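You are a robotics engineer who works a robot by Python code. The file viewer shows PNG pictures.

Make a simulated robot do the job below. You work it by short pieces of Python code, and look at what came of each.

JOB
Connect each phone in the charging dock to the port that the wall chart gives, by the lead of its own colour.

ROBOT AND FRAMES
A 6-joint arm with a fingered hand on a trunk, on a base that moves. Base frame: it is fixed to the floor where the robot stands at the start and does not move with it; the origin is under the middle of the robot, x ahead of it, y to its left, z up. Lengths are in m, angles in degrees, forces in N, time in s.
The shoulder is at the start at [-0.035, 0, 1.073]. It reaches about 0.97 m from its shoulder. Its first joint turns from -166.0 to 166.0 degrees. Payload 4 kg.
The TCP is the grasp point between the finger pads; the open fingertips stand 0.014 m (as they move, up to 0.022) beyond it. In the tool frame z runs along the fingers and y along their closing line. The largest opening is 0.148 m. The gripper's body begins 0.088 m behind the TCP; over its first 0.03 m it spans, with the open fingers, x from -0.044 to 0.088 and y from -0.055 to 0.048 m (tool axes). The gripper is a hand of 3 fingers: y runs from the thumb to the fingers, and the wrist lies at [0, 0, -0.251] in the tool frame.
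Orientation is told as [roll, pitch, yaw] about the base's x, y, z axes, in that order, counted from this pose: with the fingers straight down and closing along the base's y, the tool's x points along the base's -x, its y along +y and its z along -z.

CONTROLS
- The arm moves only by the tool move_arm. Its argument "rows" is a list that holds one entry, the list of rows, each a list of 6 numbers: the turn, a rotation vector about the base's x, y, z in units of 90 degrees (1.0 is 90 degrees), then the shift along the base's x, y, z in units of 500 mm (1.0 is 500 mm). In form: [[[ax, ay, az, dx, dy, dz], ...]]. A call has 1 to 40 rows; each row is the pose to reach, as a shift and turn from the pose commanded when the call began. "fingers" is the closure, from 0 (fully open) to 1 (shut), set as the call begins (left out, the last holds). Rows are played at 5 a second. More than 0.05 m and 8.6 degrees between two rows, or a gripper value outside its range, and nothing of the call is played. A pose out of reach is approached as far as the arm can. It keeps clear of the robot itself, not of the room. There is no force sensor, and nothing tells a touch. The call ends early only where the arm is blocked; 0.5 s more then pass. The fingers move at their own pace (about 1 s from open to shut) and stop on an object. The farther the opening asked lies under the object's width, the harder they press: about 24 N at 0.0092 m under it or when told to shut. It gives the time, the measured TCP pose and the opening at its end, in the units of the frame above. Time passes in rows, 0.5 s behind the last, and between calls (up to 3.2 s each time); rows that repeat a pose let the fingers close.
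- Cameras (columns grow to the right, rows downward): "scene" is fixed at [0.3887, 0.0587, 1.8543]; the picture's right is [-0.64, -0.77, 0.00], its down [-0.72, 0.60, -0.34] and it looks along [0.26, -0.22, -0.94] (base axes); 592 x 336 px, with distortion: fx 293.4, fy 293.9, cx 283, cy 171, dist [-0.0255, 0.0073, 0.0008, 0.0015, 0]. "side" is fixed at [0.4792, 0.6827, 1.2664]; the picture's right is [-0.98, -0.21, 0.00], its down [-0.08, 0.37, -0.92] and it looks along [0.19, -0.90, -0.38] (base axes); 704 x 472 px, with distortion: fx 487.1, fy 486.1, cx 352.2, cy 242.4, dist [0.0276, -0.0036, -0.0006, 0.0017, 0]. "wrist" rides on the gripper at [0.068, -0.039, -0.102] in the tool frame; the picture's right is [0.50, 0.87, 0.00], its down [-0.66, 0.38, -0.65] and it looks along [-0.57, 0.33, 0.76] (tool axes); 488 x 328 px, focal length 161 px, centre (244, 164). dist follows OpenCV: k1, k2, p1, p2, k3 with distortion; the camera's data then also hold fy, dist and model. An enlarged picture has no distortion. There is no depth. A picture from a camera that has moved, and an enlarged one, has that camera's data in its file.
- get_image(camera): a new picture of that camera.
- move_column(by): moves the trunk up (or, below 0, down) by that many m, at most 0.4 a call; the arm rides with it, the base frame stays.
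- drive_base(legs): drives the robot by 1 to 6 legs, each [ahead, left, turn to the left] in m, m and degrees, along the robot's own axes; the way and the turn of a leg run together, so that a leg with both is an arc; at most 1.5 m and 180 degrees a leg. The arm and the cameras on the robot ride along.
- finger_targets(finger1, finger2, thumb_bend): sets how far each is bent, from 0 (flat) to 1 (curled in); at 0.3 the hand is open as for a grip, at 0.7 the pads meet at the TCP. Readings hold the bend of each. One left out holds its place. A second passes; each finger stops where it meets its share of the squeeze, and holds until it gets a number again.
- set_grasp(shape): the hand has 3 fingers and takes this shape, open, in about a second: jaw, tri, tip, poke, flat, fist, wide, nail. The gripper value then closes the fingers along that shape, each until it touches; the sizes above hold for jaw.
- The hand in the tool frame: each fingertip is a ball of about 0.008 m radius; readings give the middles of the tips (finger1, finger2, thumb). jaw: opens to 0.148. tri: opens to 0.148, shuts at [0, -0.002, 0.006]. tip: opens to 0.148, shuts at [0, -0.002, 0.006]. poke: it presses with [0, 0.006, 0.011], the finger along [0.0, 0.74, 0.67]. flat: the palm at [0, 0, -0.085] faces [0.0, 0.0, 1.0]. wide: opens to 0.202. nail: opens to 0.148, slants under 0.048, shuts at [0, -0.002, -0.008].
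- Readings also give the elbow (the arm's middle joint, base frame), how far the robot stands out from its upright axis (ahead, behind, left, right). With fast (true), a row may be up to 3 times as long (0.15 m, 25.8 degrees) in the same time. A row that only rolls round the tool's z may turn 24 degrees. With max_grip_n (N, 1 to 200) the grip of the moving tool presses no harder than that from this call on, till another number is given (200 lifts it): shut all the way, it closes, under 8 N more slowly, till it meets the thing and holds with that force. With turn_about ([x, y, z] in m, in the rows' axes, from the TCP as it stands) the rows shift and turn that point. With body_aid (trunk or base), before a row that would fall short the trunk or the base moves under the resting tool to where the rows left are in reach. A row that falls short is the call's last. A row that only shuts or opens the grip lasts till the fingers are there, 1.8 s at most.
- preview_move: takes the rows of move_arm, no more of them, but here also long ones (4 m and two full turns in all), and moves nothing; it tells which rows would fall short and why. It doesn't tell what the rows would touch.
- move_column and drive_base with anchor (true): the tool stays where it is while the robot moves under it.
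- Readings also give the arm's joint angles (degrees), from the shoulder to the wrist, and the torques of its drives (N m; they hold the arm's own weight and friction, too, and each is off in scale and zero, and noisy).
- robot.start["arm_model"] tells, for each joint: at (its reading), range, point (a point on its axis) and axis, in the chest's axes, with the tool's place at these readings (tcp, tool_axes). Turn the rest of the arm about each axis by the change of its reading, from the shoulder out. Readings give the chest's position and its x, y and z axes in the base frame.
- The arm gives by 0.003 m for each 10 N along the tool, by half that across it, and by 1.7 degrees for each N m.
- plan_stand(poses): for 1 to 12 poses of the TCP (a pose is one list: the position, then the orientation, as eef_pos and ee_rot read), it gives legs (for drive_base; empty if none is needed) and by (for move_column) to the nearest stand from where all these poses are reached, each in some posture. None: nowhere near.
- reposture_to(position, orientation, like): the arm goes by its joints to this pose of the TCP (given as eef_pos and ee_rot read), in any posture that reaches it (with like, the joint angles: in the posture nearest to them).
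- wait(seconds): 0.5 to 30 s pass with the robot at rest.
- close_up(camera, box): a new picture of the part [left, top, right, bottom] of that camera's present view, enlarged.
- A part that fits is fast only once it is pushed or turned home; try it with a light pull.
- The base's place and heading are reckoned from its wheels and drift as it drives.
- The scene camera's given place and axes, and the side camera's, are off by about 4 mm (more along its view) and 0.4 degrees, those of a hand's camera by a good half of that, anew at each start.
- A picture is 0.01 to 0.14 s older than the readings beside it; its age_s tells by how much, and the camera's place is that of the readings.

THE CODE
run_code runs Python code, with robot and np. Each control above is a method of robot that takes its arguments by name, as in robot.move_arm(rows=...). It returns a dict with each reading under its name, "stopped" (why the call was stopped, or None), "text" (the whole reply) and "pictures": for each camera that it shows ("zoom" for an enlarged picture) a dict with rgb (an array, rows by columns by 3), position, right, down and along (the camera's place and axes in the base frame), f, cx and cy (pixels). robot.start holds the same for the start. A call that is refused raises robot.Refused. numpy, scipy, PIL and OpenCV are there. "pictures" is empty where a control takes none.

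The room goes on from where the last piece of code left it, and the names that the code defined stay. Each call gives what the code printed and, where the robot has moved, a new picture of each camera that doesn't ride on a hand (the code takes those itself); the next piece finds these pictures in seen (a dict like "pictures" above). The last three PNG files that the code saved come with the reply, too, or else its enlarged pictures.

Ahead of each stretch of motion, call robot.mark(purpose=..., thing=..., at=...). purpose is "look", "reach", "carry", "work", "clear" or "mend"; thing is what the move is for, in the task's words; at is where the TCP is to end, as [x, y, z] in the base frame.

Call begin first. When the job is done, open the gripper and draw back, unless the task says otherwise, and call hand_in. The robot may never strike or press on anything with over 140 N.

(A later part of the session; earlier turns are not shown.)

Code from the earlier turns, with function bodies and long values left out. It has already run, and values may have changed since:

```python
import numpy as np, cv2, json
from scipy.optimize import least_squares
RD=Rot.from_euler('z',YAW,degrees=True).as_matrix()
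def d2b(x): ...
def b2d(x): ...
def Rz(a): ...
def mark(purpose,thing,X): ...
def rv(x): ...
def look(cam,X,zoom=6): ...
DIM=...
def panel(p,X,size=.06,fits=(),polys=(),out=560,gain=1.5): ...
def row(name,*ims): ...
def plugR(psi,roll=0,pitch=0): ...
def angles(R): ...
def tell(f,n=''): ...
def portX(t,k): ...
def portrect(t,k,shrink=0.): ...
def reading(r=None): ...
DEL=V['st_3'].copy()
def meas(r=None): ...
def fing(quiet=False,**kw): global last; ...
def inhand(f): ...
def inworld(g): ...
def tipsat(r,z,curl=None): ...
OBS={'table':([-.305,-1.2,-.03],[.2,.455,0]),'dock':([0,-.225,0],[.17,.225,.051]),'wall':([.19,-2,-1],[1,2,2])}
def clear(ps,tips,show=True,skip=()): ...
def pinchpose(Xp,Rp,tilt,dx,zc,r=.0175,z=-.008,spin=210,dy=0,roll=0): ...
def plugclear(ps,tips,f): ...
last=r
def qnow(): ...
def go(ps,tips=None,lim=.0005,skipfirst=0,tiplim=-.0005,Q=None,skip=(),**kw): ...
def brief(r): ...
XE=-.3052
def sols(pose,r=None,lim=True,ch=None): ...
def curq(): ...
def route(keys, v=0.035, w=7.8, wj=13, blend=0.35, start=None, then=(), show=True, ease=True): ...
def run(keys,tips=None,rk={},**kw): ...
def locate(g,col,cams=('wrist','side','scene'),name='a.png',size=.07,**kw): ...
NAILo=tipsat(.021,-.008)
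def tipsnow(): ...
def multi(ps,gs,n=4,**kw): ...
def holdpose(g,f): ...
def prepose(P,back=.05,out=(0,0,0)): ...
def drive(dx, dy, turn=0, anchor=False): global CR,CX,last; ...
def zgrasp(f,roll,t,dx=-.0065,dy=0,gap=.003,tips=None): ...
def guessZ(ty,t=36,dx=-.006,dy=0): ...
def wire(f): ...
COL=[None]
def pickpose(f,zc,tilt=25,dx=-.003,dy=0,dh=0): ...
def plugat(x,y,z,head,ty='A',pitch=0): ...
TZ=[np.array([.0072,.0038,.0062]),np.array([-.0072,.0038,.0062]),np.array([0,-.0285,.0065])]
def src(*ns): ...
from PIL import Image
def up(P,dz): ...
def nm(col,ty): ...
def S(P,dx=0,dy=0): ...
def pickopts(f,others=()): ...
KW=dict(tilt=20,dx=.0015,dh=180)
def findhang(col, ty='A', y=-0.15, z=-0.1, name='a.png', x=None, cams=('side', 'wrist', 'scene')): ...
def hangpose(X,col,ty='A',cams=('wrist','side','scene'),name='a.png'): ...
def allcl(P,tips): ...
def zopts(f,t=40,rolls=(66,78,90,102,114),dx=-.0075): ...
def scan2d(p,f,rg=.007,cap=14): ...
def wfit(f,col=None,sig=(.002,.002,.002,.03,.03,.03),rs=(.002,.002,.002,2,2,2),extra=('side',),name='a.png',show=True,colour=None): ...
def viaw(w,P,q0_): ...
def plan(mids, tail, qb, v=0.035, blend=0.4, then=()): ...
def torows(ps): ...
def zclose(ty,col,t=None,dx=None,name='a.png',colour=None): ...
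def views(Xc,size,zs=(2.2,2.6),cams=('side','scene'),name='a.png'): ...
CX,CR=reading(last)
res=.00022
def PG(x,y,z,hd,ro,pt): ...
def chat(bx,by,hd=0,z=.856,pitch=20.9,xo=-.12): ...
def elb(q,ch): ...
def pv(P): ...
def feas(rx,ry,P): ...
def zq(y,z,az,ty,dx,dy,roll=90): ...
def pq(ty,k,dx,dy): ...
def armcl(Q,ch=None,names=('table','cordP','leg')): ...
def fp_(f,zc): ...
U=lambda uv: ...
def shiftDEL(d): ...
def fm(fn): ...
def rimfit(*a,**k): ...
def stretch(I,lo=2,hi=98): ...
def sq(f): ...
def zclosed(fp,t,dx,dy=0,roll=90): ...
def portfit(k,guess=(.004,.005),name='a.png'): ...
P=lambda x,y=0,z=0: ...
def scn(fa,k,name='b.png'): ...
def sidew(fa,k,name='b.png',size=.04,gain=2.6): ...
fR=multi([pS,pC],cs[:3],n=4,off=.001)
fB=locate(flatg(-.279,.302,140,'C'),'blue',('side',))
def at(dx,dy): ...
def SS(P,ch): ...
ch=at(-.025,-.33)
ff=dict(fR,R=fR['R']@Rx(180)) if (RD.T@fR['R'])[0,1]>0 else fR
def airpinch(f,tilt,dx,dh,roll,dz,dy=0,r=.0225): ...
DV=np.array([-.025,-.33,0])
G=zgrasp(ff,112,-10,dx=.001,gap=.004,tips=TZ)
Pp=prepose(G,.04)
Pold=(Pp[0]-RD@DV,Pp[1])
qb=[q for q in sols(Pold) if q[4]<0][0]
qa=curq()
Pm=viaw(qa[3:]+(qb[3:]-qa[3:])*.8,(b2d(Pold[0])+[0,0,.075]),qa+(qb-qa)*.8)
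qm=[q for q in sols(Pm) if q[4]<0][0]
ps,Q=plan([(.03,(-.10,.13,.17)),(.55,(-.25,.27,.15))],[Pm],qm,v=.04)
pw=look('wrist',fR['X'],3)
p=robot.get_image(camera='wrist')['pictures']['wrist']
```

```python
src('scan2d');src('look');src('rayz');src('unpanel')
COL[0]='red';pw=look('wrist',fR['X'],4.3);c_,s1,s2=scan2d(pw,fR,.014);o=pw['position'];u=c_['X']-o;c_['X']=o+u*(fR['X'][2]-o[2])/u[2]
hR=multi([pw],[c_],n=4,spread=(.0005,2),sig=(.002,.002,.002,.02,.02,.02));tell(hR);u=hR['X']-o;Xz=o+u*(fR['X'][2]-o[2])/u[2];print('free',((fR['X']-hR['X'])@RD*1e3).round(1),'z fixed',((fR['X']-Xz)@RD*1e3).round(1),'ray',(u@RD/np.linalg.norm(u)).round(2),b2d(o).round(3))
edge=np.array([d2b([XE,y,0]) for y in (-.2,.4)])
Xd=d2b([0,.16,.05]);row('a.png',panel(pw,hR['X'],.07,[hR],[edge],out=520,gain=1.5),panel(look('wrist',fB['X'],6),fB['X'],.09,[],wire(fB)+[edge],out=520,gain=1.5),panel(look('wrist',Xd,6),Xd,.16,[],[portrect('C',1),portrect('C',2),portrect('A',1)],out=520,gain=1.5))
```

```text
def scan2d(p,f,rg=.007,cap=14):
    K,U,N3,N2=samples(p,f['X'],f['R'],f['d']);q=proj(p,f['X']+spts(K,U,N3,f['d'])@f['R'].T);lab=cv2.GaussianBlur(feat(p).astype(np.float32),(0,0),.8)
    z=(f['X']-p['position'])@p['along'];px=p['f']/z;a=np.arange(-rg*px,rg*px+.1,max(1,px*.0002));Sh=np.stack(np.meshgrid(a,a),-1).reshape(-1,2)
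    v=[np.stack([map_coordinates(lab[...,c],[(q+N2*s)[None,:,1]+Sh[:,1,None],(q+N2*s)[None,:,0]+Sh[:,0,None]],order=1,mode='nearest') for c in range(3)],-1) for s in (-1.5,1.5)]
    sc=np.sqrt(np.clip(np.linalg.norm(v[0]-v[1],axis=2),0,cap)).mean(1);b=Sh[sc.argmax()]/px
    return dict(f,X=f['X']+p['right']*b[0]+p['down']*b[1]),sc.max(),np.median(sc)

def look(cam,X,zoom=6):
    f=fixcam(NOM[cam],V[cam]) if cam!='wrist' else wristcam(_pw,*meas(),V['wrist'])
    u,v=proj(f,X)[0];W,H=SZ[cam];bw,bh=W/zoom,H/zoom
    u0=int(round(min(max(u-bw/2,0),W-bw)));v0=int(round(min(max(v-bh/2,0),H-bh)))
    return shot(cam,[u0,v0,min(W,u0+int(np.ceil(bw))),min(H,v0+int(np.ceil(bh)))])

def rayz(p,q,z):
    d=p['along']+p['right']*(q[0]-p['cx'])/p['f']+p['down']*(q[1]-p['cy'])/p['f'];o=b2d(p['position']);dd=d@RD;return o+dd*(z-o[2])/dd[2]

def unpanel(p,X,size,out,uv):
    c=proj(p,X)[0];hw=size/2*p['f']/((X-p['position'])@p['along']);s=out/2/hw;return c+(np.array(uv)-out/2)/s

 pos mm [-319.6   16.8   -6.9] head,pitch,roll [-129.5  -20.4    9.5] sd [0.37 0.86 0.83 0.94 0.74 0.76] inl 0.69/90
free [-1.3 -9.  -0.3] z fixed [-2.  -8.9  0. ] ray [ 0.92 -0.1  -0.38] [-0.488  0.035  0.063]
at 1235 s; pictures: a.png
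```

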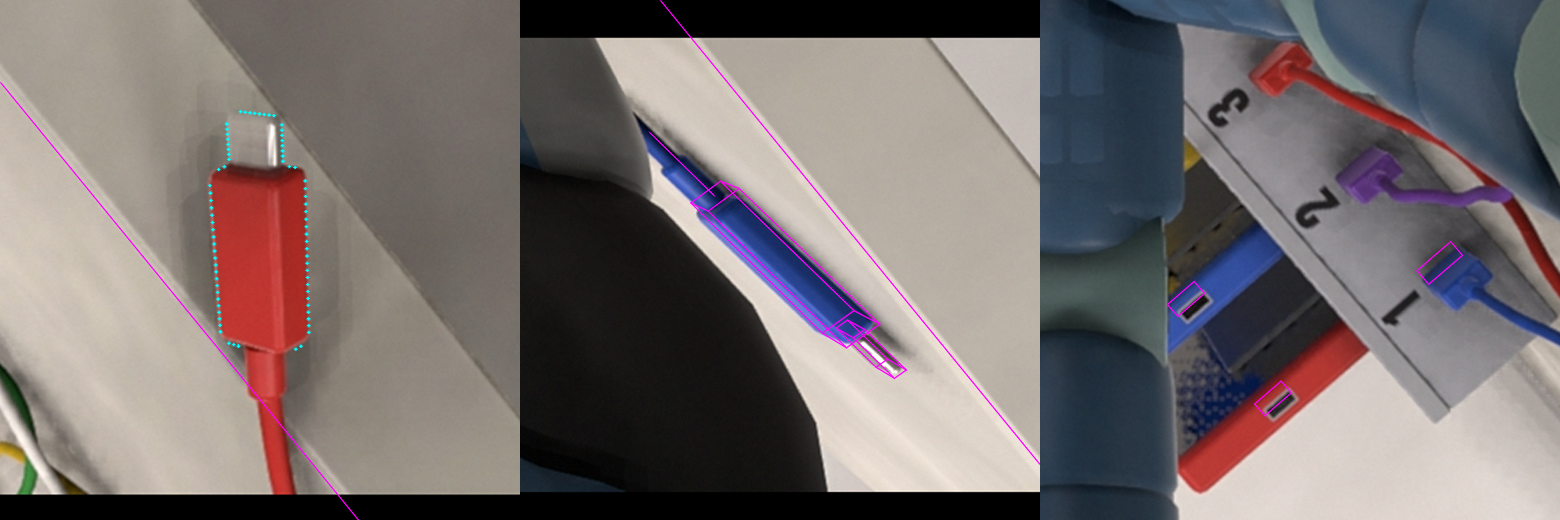

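```python
LM=[(fR['X'],hR['X'])]
COL[0]='blue';p=look('wrist',fB['X'],6);c_=scan2d(p,fB,.006)[0];hb=multi([p],[c_],n=3,spread=(.0005,2),sig=(.002,.002,.002,.02,.02,.02));tell(hb);LM.append((fB['X'],hb['X']))
for k_ in (1,2):
    p=look('wrist',portX('C',k_),6);s,a1,n1=rimfit(p,'C',k_,dict(fR),np.zeros(3),.006);print(k_,s@RD*1e3,a1,n1);LM.append((portX('C',k_),portX('C',k_)-s))
for k_,c in ((1,'blue'),(2,'purple'),(3,'red')):
    COL[0]=c;gA=dict(X=portX('A',k_)-RD[:,0]*.0113,R=plugR(0,90),ty='A',d=DIM['A']);p=look('wrist',gA['X'],6);c_,s1,s2=scan2d(p,gA,.007);print(k_,((c_['X']-gA['X'])@RD*1e3).round(1),s1,s2);LM.append((gA['X'],c_['X']))
from scipy.optimize import least_squares
o=pw['position']
def res(v):
    Rr=Rz(v[3])@rv(RD[:,1]*v[4]) if False else Rotation.from_rotvec(RD@np.radians([v[5],v[4],v[3]])).as_matrix();out=[]
    for P,Pw in LM:
        d1=Rr@(Pw-o);d1/=np.linalg.norm(d1);d2=P-(o+RD@v[:3]);d2/=np.linalg.norm(d2);out+=list((d1-d2)/.0012)
    return np.r_[out,v[2]/.002,v[4]/.4,v[5]/.4]
from scipy.spatial.transform import Rotation
sol=least_squares(res,np.zeros(6));print((sol.x[:3]*1e3).round(1),sol.x[3:].round(2),np.abs(sol.fun).max().round(1),np.sqrt(np.diag(np.linalg.inv(sol.jac.T@sol.jac))).round(4),DEL)
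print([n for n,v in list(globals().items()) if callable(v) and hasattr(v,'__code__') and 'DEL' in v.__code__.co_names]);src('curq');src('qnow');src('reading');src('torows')
```

```text
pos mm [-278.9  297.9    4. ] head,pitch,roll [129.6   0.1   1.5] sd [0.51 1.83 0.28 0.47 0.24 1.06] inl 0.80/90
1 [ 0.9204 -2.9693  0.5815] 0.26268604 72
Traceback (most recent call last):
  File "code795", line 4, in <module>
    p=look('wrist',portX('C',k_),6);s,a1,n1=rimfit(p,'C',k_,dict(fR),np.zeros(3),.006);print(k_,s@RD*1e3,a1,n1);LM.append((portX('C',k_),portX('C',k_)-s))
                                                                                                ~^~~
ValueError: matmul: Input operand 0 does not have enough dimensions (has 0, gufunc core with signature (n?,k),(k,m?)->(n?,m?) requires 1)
at 1235 s; pictures: 3587_zoom.png, 3588_zoom.png, 3589_zoom.png
```

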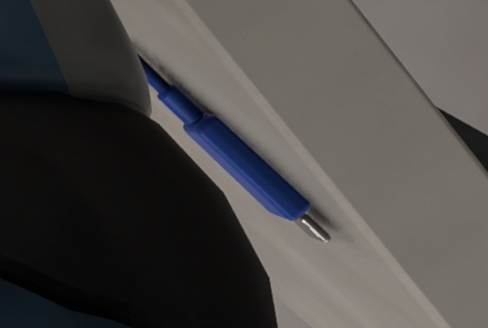

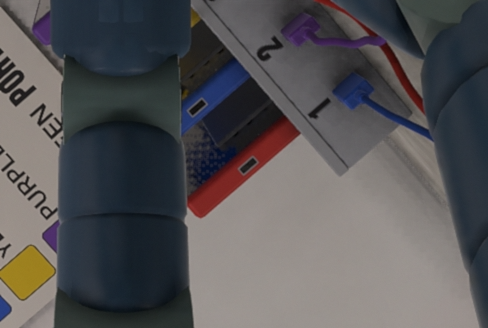

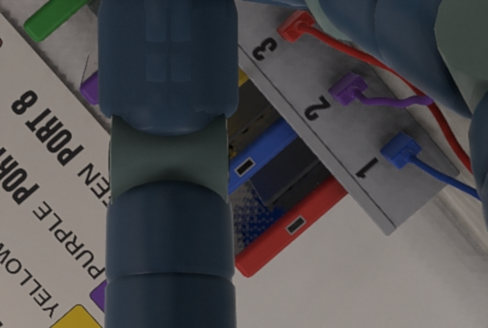

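```python
for k_,c in ((1,'blue'),(2,'purple'),(3,'red')):
    COL[0]=c;gA=dict(X=portX('A',k_)-RD[:,0]*.0113,R=plugR(0,90),ty='A',d=DIM['A']);p=look('wrist',gA['X'],6);c_,s1,s2=scan2d(p,gA,.007);print(k_,((c_['X']-gA['X'])@RD*1e3).round(1),s1,s2);LM.append((gA['X'],c_['X']))
from scipy.optimize import least_squares
from scipy.spatial.transform import Rotation as Rot_
o=pw['position']
def res(v):
    Rr=Rot_.from_rotvec(RD@np.radians([v[5],v[4],v[3]])).as_matrix();out=[]
    for P,Pw in LM:
        d1=Rr@(Pw-o);d1/=np.linalg.norm(d1);d2=P-(o+RD@v[:3]);d2/=np.linalg.norm(d2);out+=list((d1-d2)/.0012)
    return np.r_[out,v[2]/.002,v[4]/.4,v[5]/.4]
sol=least_squares(res,np.zeros(6));print((sol.x[:3]*1e3).round(1),sol.x[3:].round(2),np.abs(sol.fun).max().round(1),np.sqrt(np.diag(np.linalg.inv(sol.jac.T@sol.jac))).round(4),DEL)
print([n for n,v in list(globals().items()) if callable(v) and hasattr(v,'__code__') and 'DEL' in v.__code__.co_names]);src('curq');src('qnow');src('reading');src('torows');Image.new('RGB',(8,8)).save('a.png')
```

```text
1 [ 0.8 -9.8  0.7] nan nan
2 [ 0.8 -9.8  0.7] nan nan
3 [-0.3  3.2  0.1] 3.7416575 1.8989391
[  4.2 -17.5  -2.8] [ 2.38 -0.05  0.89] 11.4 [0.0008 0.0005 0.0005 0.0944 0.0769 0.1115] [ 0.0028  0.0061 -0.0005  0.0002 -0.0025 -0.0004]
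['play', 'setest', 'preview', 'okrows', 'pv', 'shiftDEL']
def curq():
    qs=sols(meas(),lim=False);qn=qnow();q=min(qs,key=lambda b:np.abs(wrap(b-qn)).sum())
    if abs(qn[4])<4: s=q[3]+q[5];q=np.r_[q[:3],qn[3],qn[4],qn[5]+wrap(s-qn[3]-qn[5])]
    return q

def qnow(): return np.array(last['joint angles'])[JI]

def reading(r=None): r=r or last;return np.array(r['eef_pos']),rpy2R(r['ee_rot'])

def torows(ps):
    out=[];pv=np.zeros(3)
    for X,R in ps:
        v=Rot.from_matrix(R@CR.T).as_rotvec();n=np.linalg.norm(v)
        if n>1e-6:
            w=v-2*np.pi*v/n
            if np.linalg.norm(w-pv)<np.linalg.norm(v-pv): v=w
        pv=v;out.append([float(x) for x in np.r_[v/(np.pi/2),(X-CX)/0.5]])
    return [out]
at 1235 s; pictures: a.png
```

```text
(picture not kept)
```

```python
LM=[LM[0],LM[1],LM[2],LM[5]]
sol=least_squares(res,np.zeros(6));print((sol.x[:3]*1e3).round(1),sol.x[3:].round(2),np.abs(sol.fun).max().round(1),np.sqrt(np.diag(np.linalg.inv(sol.jac.T@sol.jac))).round(4))
Rr=Rot_.from_rotvec(RD@np.radians([sol.x[5],sol.x[4],sol.x[3]])).as_matrix()
corr=lambda P:o+RD@sol.x[:3]+Rr@(P-o)
for P in (meas()[0],fR['X'],fB['X'],portX('C',1)): print(((corr(P)-P)@RD*1e3).round(1))
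X0,R0c=meas();ring=lambda C,p:np.array([C+.008*(p['right']*np.cos(a)+p['down']*np.sin(a)) for a in np.linspace(0,2*np.pi,25)])
pS,pC=look('side',X0,6),look('scene',X0,6)
row('a.png',*[panel(p,X0,.08,[],[ring(corr(X0+R0c@t_),p) for t_ in tipsnow()],out=600,gain=1.6) for p in (pS,pC)])
```

```text
[ -2.8 -11.6   0.5] [0.85 0.07 0.2 ] 0.9 [0.0008 0.0006 0.0006 0.1224 0.0945 0.1179]
[-2.9 -9.7  0.4]
[-2.5 -8.9  0.2]
[-6.8 -8.3  1.2]
[-5.1 -4.4  0.4]
at 1235 s; pictures: a.png
```

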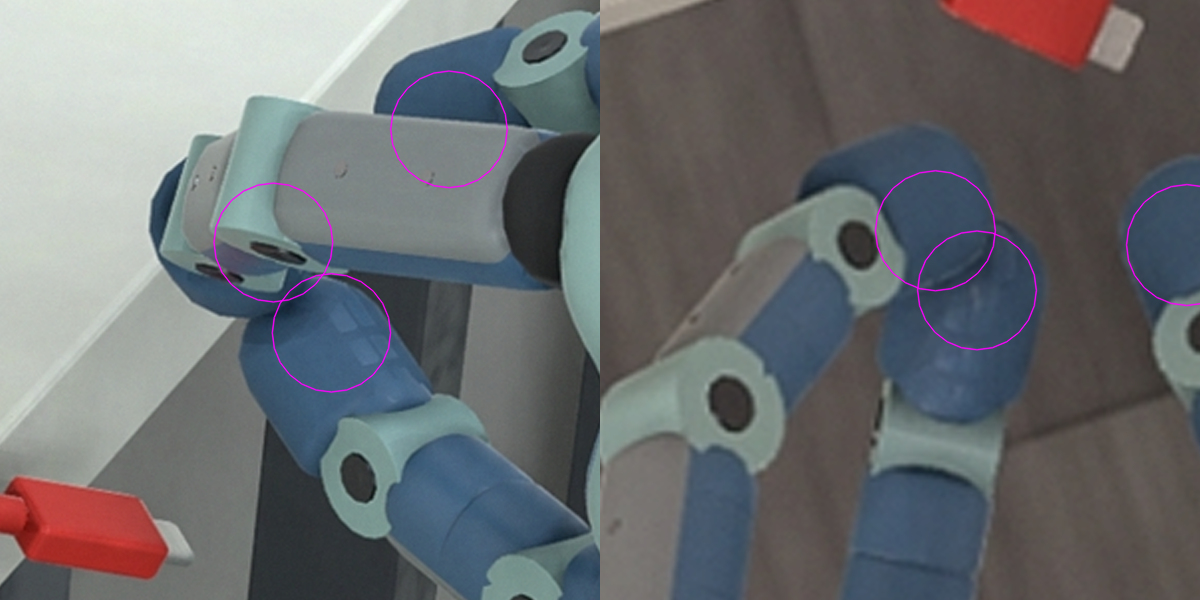

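```python
RY=Rot_.from_rotvec([0,0,np.radians(.8)]).as_matrix();PIV=fR['X'].copy();TR=RD@np.array([-.002,-.009,0])
def fwd(X,R): return PIV+TR+RY@(X+DEL[:3]-PIV),RY@rv(DEL[3:])@R
def inv(X,R): return PIV+RY.T@(X-PIV-TR)-DEL[:3],rv(DEL[3:]).T@RY.T@R
def setest(r): r['est']=fwd(CX,CR)
def chest(r=None):
    r=r or last;return fwd(np.array(r['chest position']),np.eye(3))[0],RY@np.array(r['chest axes']).T
def okrows(ps): return 'every row is in reach' in robot.preview_move(rows=torows([inv(X,R) for X,R in ps][:40]))['text']
def play(ps,quiet=False,**kw):
    global CX,CR,last
    ps=[inv(X,R) for X,R in ps]
    while ps:
        part,ps=ps[:40],ps[40:]
        r=robot.move_arm(rows=torows(part),**kw);last=r
        if r['stopped'] or np.linalg.norm(reading(r)[0]-part[-1][0])>.015 or 'short' in r['text'][:300]:
            print('STOPPED/SHORT',r['text'][:600]);CX,CR=reading(r);setest(r);raise RuntimeError('short')
        CX,CR=part[-1][0].copy(),part[-1][1].copy();setest(r)
    if not quiet: brief(r)
    return r
setest(last);print(b2d(meas()[0]).round(4),curq().round(1),qnow(),np.abs(inv(*meas())[0]-CX).max())
ps,Q=route([(Pp[0]+np.array([0,0,.012]),Pp[1]),Pp],v=.025);print(plugclear(ps,TZ,fR),okrows(ps));assert plugclear(ps,TZ,fR)[0]>.005 and okrows(ps)
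go(ps,Q=Q);f=wfit(ff,'red',extra=('side','scene'),colour=True)
```

```text
[-0.3631  0.0308  0.0611] [ -20.9   53.3  134.3   66.7  -72.7 -103.8] [ -20.6   53.   134.4   66.5  -72.6 -104.1] 0.0
rows 9 keys [[67, -73, -104], [71, -93, -138], [71, -93, -138]] later []
(np.float64(0.021), 'nail1', 7) True

t 1237.8  D [-362.4   31.3  -12.6] read-cmd [ 1.8  1.9 -0.2] bend [0.7, 0.69, 0.59] tips [[7.8, 3.8, 6.1], [-8.0, 3.7, 5.7], [-0.4, -27.4, 5.9]] F [22.4 -9.7 -5. ]
 pos mm [-320.7    5.1   -6.8] head,pitch,roll [-128.9  -20.1 -169.7] sd [0.78 1.02 0.65 0.97 0.49 0.8 ] inl 0.88/83
  moved [ 1.7 -2.  -0.7]
balls f1,f2,th in plug [[14.0, 43.2, 1.0], [-1.5, 46.1, -0.3], [6.2, 33.3, -28.7]] wrist dir [ 0.18  0.92 -0.36]
at 1238 s; pictures: scene, side, a.png
```

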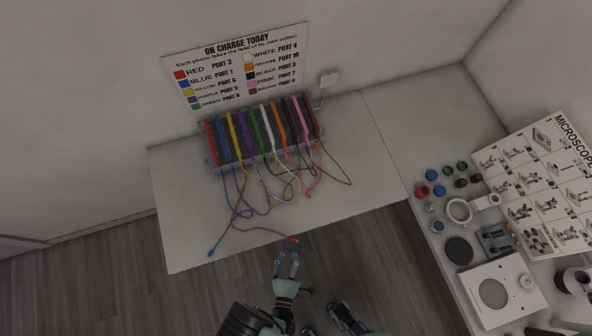

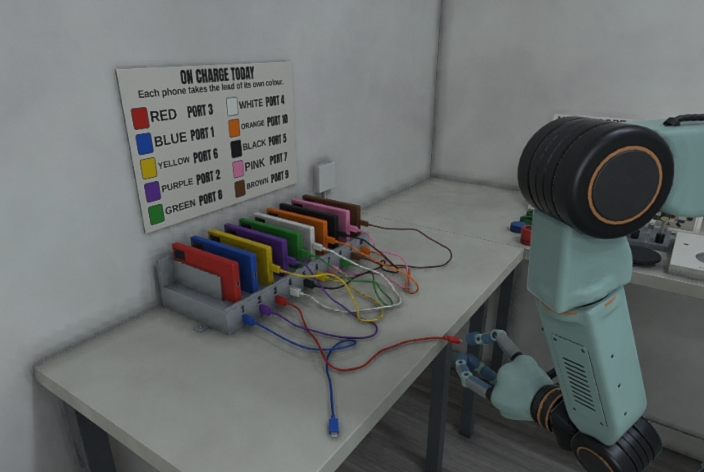

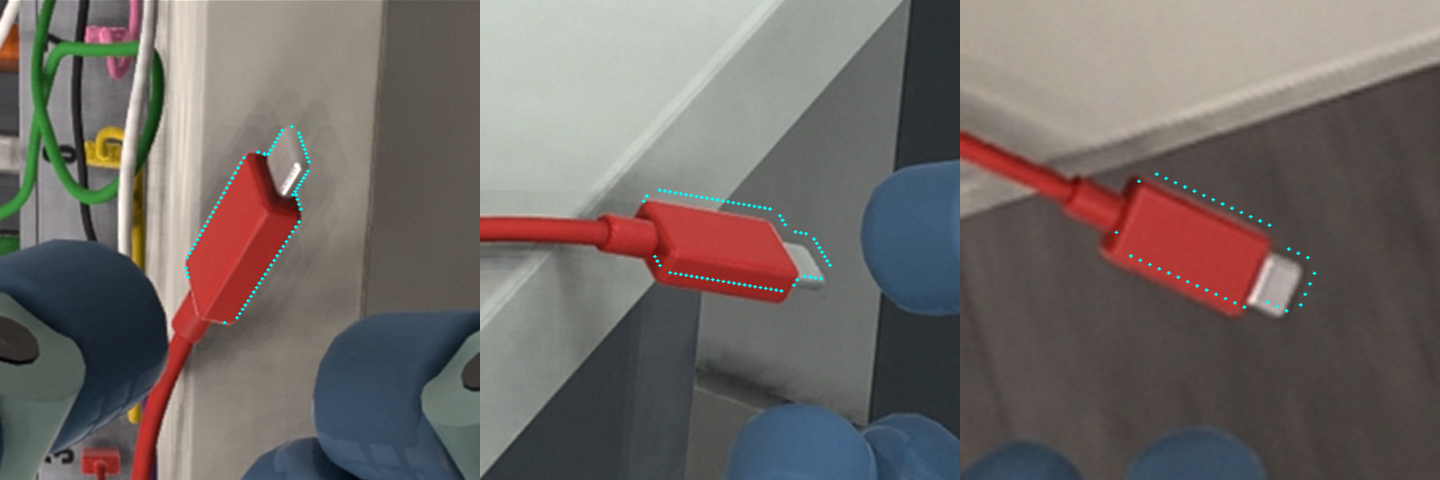

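```python
G=zgrasp(f,110,-10,dx=.0015,dy=.0015,gap=.004,tips=TZ);ps,Q=route([prepose(G,.02),G],v=.012,blend=.2,show=False);c_=plugclear(ps,tipsnow(),f);print(c_);assert c_[0]>.001
go(ps,Q=Q,quiet=True);f=wfit(f,'red',extra=('side','scene'));print(sq(f)*1e3)
```

```text
(np.float64(0.0026), 'f2L2', 5)
table:7.5 f2L1@5 | table:3.2 nail2@5
 pos mm [-321.5    5.8   -7. ] head,pitch,roll [-129.   -20.2 -169.8] sd [0.63 0.61 0.45 0.88 0.44 0.64] inl 0.78/77
  moved [0. 1. 0.]
balls f1,f2,th in plug [[9.2, 4.5, 14.7], [-6.3, 7.4, 13.6], [1.1, -4.3, -15.3]] wrist dir [ 0.18  0.93 -0.33]
[ 1.3019  0.7957 -0.5581]
at 1239 s; pictures: scene, side, a.png
```

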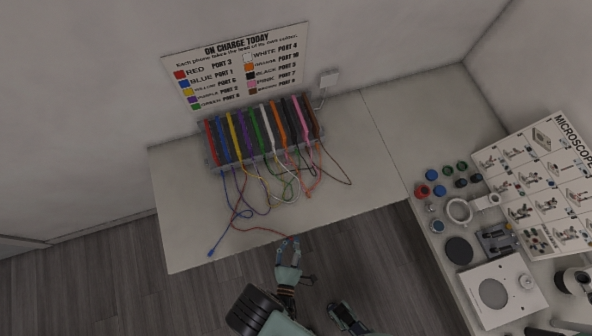

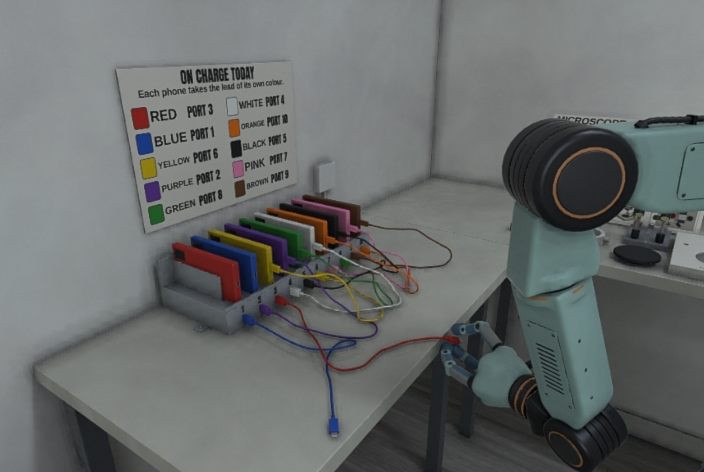

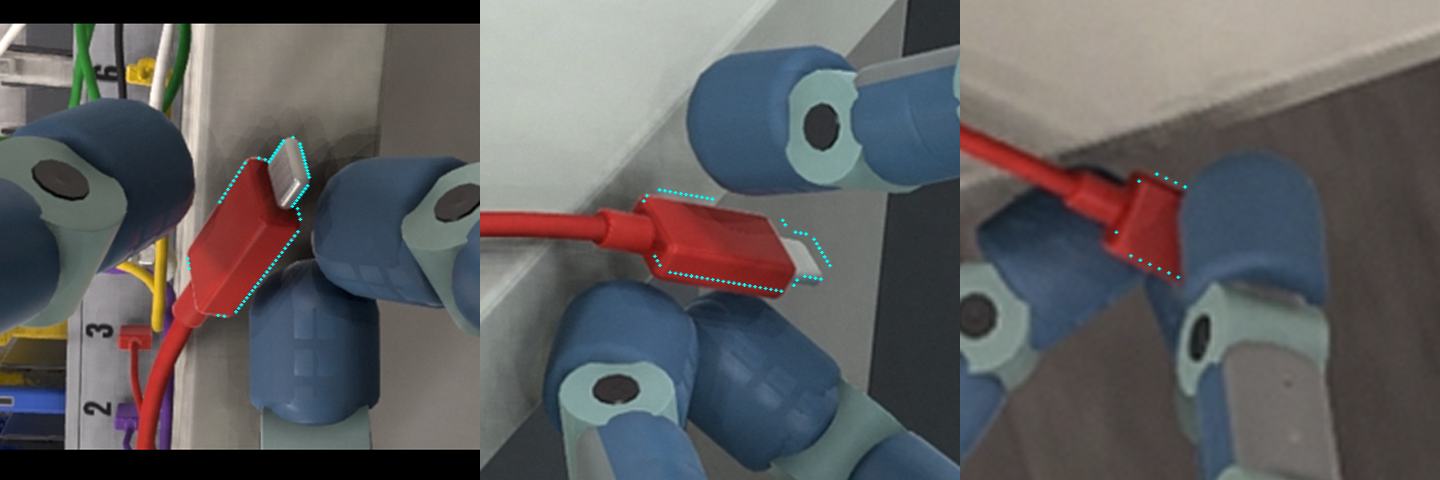

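```python
h=zclose('C','red',t=-10,dx=.0012,colour=True)
```

```text
t 1240.7  D [-327.4   12.   -17.6] read-cmd [1.2 1.5 0.8] bend [0.68, 0.69, 0.7] tips [[7.0, 8.7, 6.3], [-7.5, 8.6, 5.2], [0.2, -8.7, 6.8]] F [21.2 -9.6 -4.2]
inl 0.68/37
balls f1,f2,th in plug [[10.7, -2.7, 8.3], [-3.7, -1.0, 9.7], [2.7, 1.0, -8.1]] wrist dir [0.06 0.97 0.22]
at 1241 s; pictures: scene, side, a.png
```

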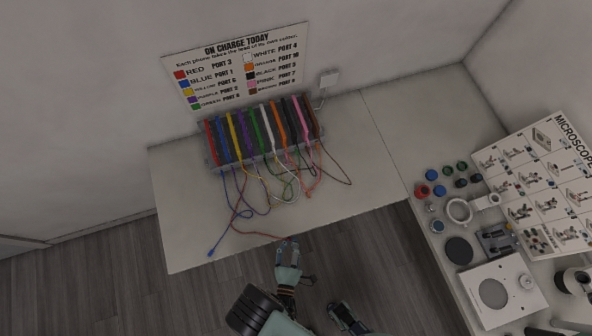

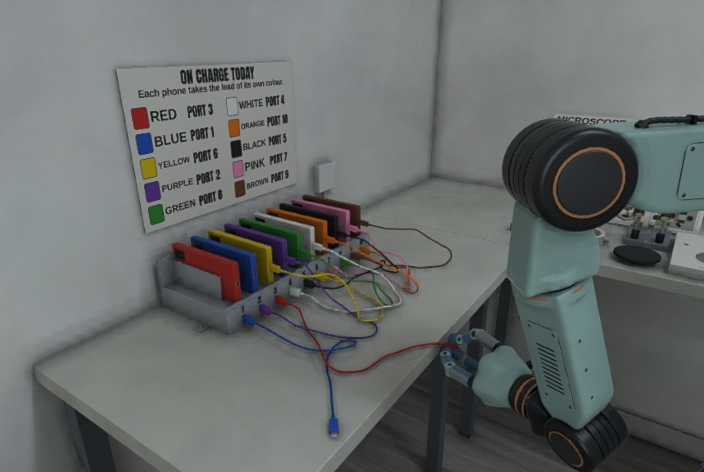

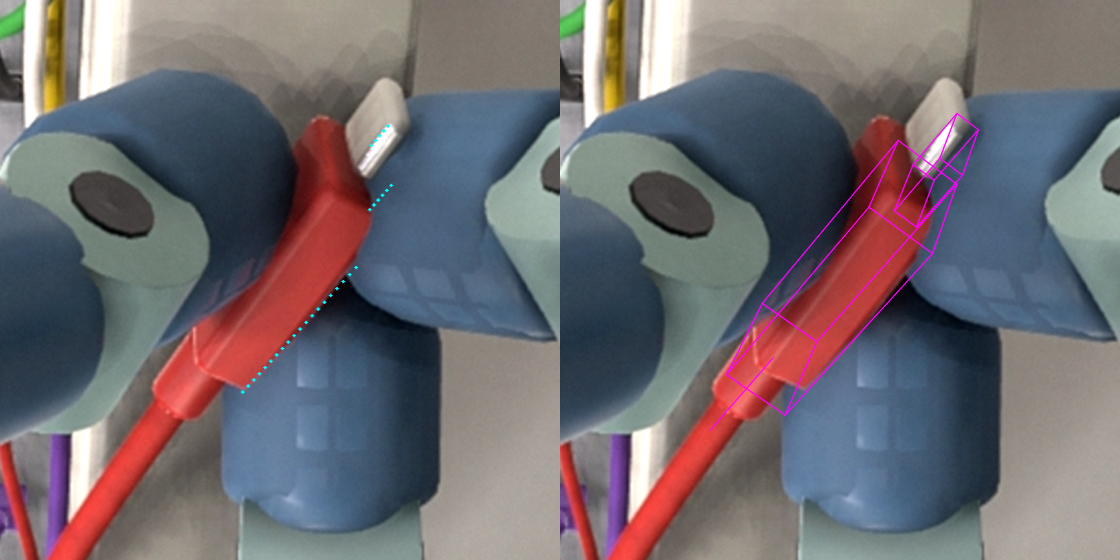

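```python
g=inhand(dict(guessZ('C',-10,.0012)))
def plugax(P,n,u):
    n=np.array(n,float);n/=np.linalg.norm(n);u=np.array(u,float);u-=n*(u@n);u/=np.linalg.norm(u);return dict(X=d2b(P),R=RD@np.c_[n,u,np.cross(n,u)],ty='C',d=DIM['C'])
print((RD.T@inworld(g)['R']).T.round(2).tolist())
ks=[holdpose(g,plugax((-.348,.022,-.004),(-.68,-.62,-.38),(-.7,.66,.15))),holdpose(g,plugax((-.372,.06,-.04),(-.65,-.35,-.65),(-.72,.35,.5))),holdpose(g,plugax((-.352,.09,-.10),(-.45,-.1,-.88),(-.88,.05,.45)))]
ps,Q=route(ks,v=.018,blend=.35);print(okrows(ps),Q.min(0).round(),Q.max(0).round());clear(ps,tipsnow());print(armcl(Q,names=('table',)))
assert okrows(ps);mark('carry',nm('red','C'),ks[-1][0]);tq0=last['joint torques'];go(ps,Q=Q,tiplim=-.002,lim=-.002,skipfirst=1);views([-.2,.13,-.02],.40,zs=(2.4,2.4))
```

```text
[[-0.53, -0.77, -0.35], [-0.85, 0.5, 0.18], [0.04, 0.39, -0.92]]
rows 13 keys [[65, -95, -142], [86, -89, -146], [67, -72, -111], [46, -88, -81]] later []
True [ -25.   70.  111.   46.  -94. -144.] [-17.  83. 122.  82. -74. -81.]
table:9.9 f2L1@0 | table:7.1 nail3@0
{'table': (np.float64(0.178), 0)}
table:17.8 f2L1@0 | table:17.9 nail2@0
t 1243.7  D [-358.4   90.5  -99.1] read-cmd [ 0.8  0.8 -0.3] bend [0.69, 0.69, 0.69] tips [[7.4, 7.0, 5.5], [-6.5, 5.7, 5.8], [0.3, -10.5, 6.0]] F [ 1.6 -0.2 -0.4]
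at 1244 s; pictures: scene, side, a.png
```

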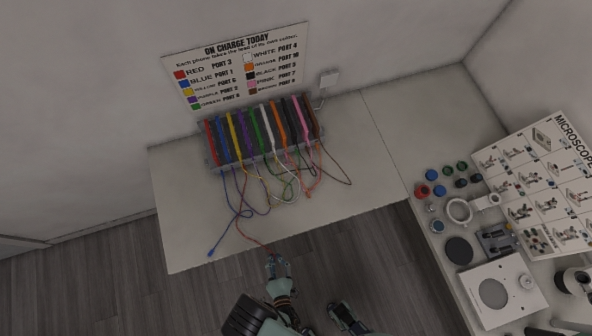

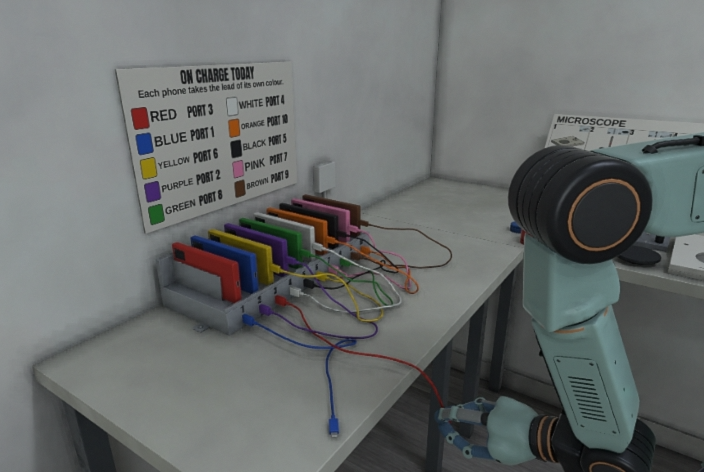

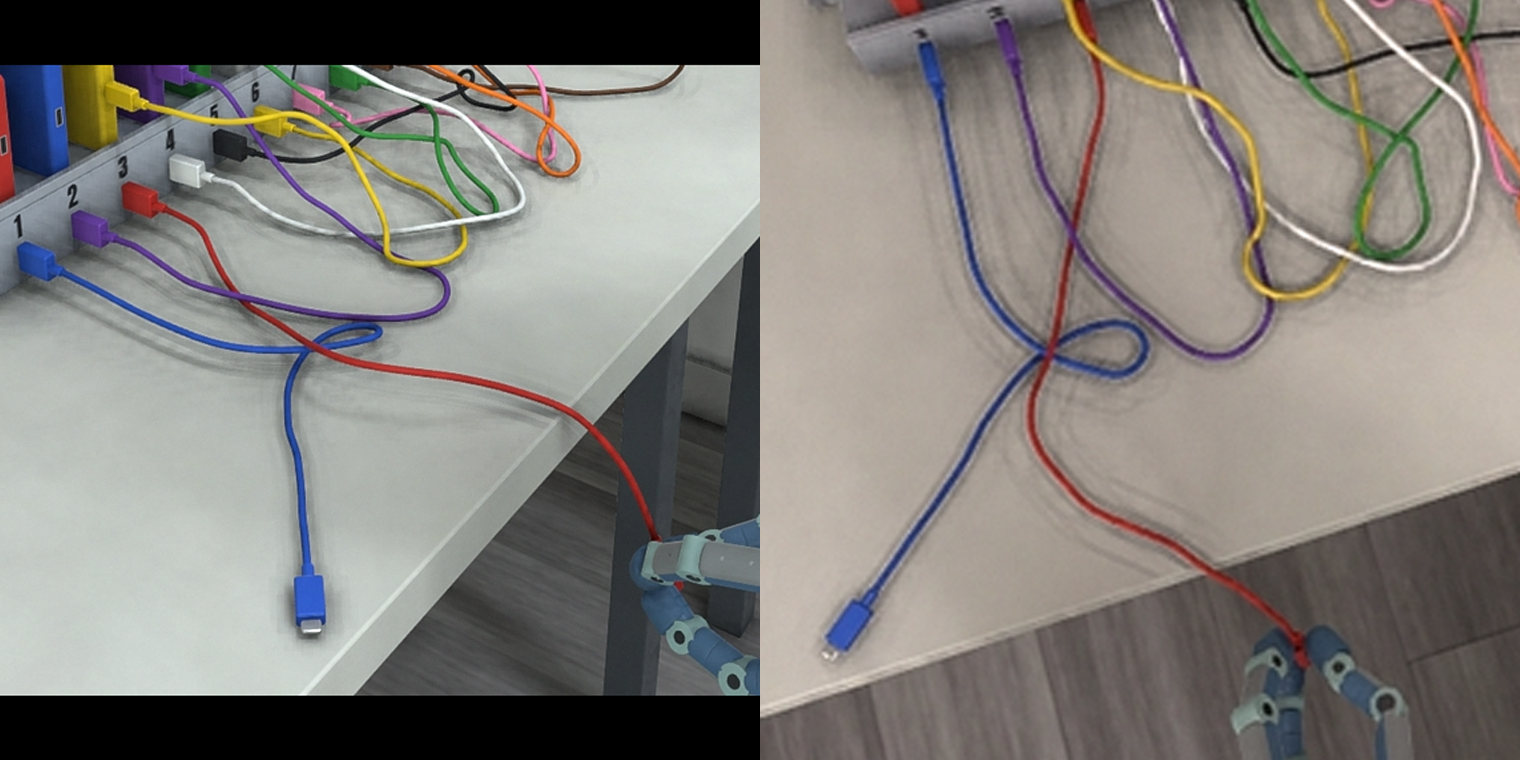

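```python
ks=[holdpose(g,plugax((-.345,.035,-.105),(-.40,-.2,-.88),(-.9,0,.42)))];ps,Q=route(ks,v=.018);assert okrows(ps);mark('carry',nm('red','C'),ks[-1][0]);go(ps,Q=Q);views([-.2,.13,-.02],.40,zs=(2.4,2.4))
```

```text
rows 5 keys [[46, -88, -81], [32, -99, -86]] later []

t 1245.2  D [-351.5   35.  -104.3] read-cmd [ 1.7  2.3 -0. ] bend [0.69, 0.69, 0.69] tips [[7.4, 7.0, 5.5], [-6.5, 5.7, 5.8], [0.3, -10.5, 6.0]] F [ 3.9 -0.1 -1.3]
at 1245 s; pictures: scene, side, a.png
```

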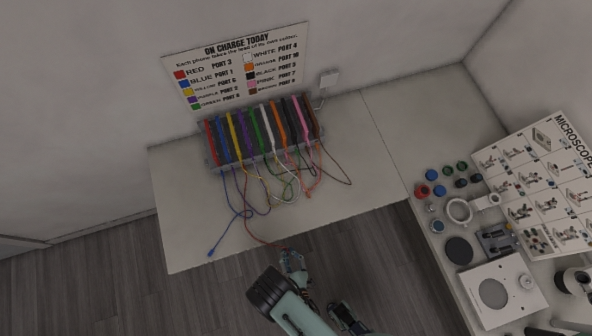

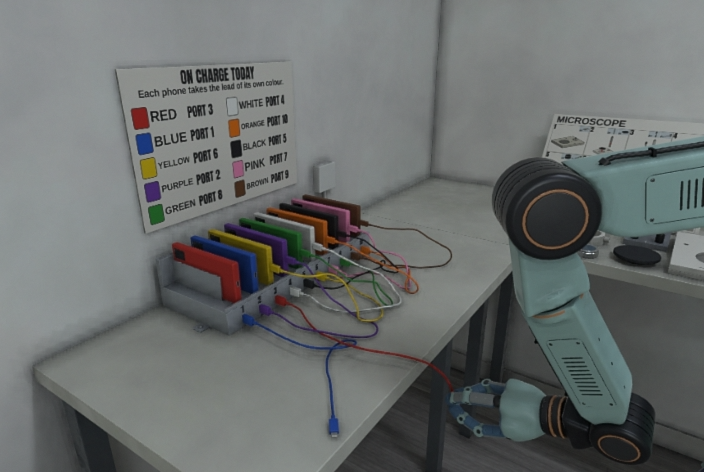

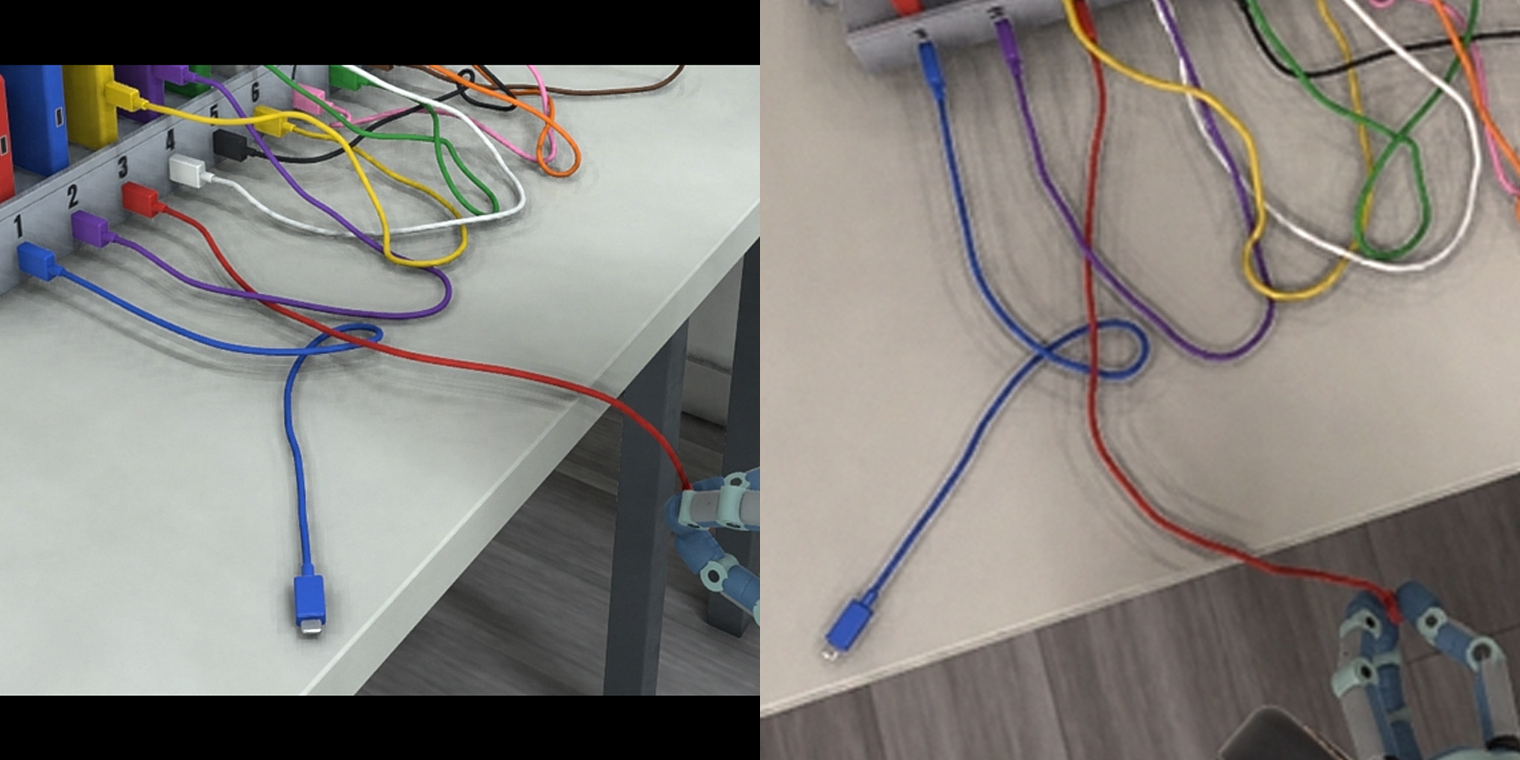

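```python
X0,R0c=meas();P=(X0+RD@np.array([-.035,.004,.008]),R0c);mark('clear',nm('red','C'),P[0]);fing(finger1=.67,finger2=.67,thumb_bend=.59,quiet=True);run([P],rk=dict(v=.012,show=False),quiet=True)
Xh=findhang('red','C',y=.09,z=-.12,name='b.png');fRh=hangpose(Xh,'red','C',name='c.png');zopts(fRh,34,(66,78,90,102,114),dx=-.0067);views([-.2,.13,-.02],.40,zs=(2.4,2.4))
```

```text
at [-338.   75. -122.] score 0.0075 3
 pos mm [-335.7   82.5 -127. ] head,pitch,roll [-149.9  -82.9  107.8] sd [1.28 0.93 0.38 1.67 0.85 0.33] inl 0.69/110
[[0.1, -0.0, 0.4], [0.4, -1.1, 0.0]] axes [[-0.11, -0.06, -0.99], [-0.97, -0.21, 0.12]]
0 66 (50.4, 'f2L0', 'table') [[-17, 72, 114, -130, 60, 94], [-17, 72, 114, 50, -60, -86]] wrist [-0.52  0.15  0.04]
0 78 (54.3, 'f2L0', 'table') [[-12, 72, 119, -148, 65, 96], [-12, 72, 119, 32, -65, -84]] wrist [-0.53  0.11  0.04]
0 90 (57.7, 'f2L0', 'table') [[-5, 73, 123, 15, -70, -87]] wrist [-0.53  0.06  0.05]
0 102 (60.4, 'f2L0', 'table') [[3, 73, 124, -3, -72, -92]] wrist [-0.52  0.02  0.05]
0 114 (59.4, 'f3L0', 'table') [[11, 73, 123, 160, 69, 82], [11, 73, 123, -20, -69, -98]] wrist [-0.5  -0.02  0.05]
at 1249 s; pictures: scene, side, b.png, c.png, a.png
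```

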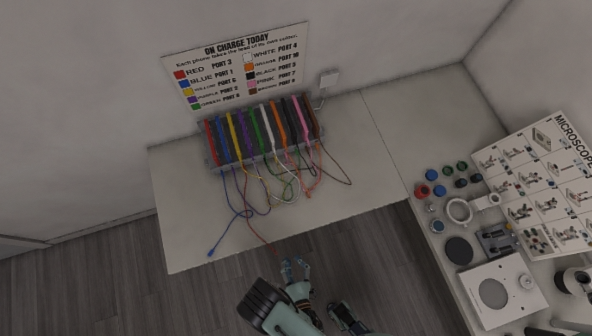

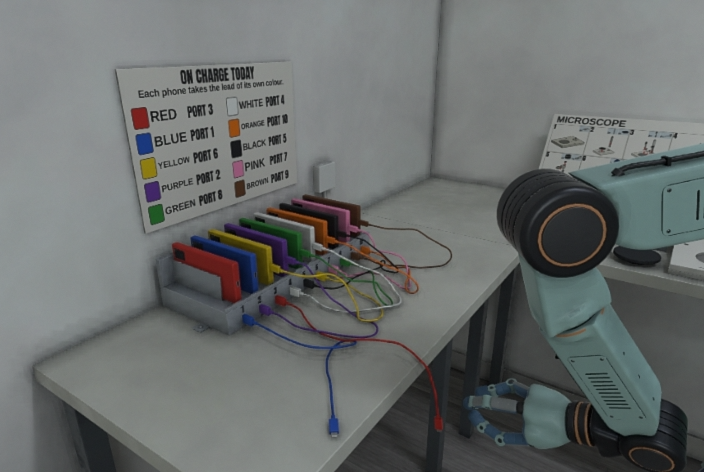

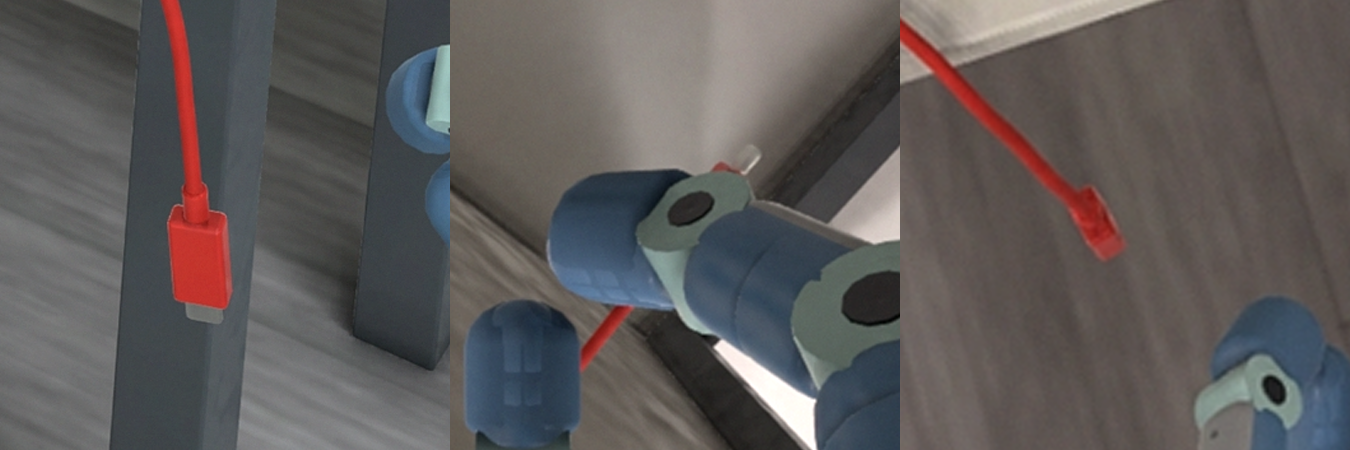

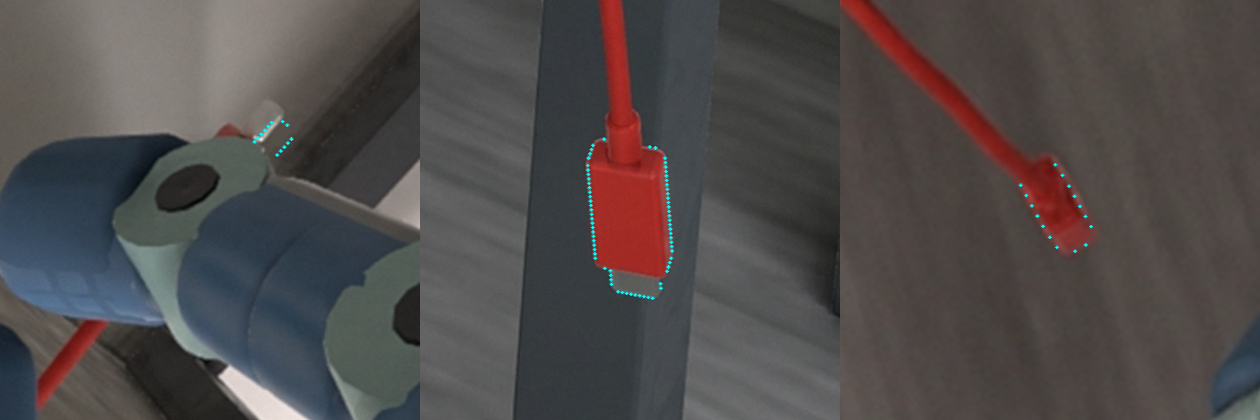

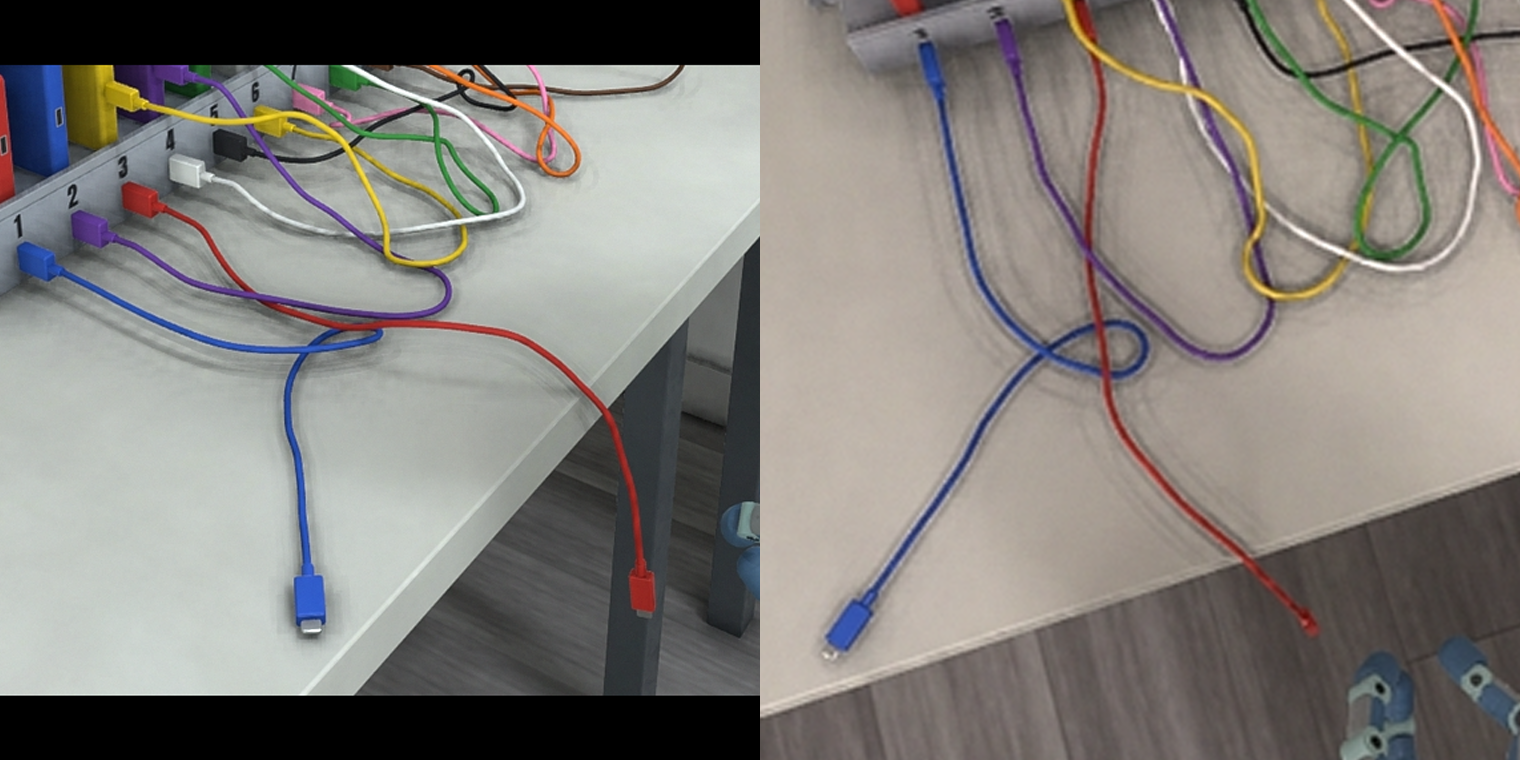

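```python
OBS['cordR']=([-.35,.07,-.15],[-.29,.125,.02])
COL[0]='blue';fB=locate(fB,'blue',('side','scene'));f=fB;pickopts(f)
hv=pickpose(f,.024,**KW);qb=[q for q in sols(hv) if q[4]<0][0];print(qb.round(),curq().round())
ps,Q=plan([(.2,(-.41,.10,-.02)),(.55,(-.37,.22,.08))],[up(hv,.022),hv],qb,v=.04);clear(ps,tipsat(.025,0));print(Q.min(0).round(),Q.max(0).round(),armcl(Q,names=('table','cordR')))
g_=inhand(f);gq=dict(X=hv[1].T@(f['X']-pickpose(f,.0074,**KW)[0]),R=hv[1].T@f['R'],ty='C',d=DIM['C'])
for hd in (150,180,210): print(hd,S(holdpose(gq,plugat(XE-.05,.27,-.085,hd,'C',-40))))
```

```text
blue pos mm [-278.8  298.6    3.3] head,pitch,roll [129.    1.6   5.2] sd [0.55 0.04 0.47 1.06 0.53 0.17] inl 0.79/145
   offsets [[-0.4, -0.3, -0.2]] inl [0.76, 0.79]
20 0 [[-7, 61, 68, 25, 51, -56], [-7, 61, 68, -155, -51, 124]] []
20 180 [[-20, 60, 70, 150, -49, -5]] []
[-21.  58.  71. 151. -50.  -6.] [ -13.   88.  123.   37. -102.  -81.]
rows 30 variant 0 7.8 from [  37. -102.  -81.] to [151. -50.  -6.] twist (198, 200) q3 127.0
table:15.1 f3L1@29 | table:3.7 nail3@29 | cordR:29.8 f2L1@0 | cordR:24.0 nail2@0
[ -39.   55.   71.   39. -101.  -80.] [-15.  87. 127. 151. -50.  -6.] {'table': (np.float64(0.192), 29), 'cordR': (np.float64(0.172), 0)}
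150 [[-37, 76, 87, -90, 65, -130], [-37, 76, 87, 90, -65, 50]]
180 [[-32, 73, 107, -132, 67, -114], [-32, 73, 107, 48, -67, 66]]
210 [[-17, 72, 115, 5, -75, 64]]
at 1249 s; pictures: scene, side, a.png
```

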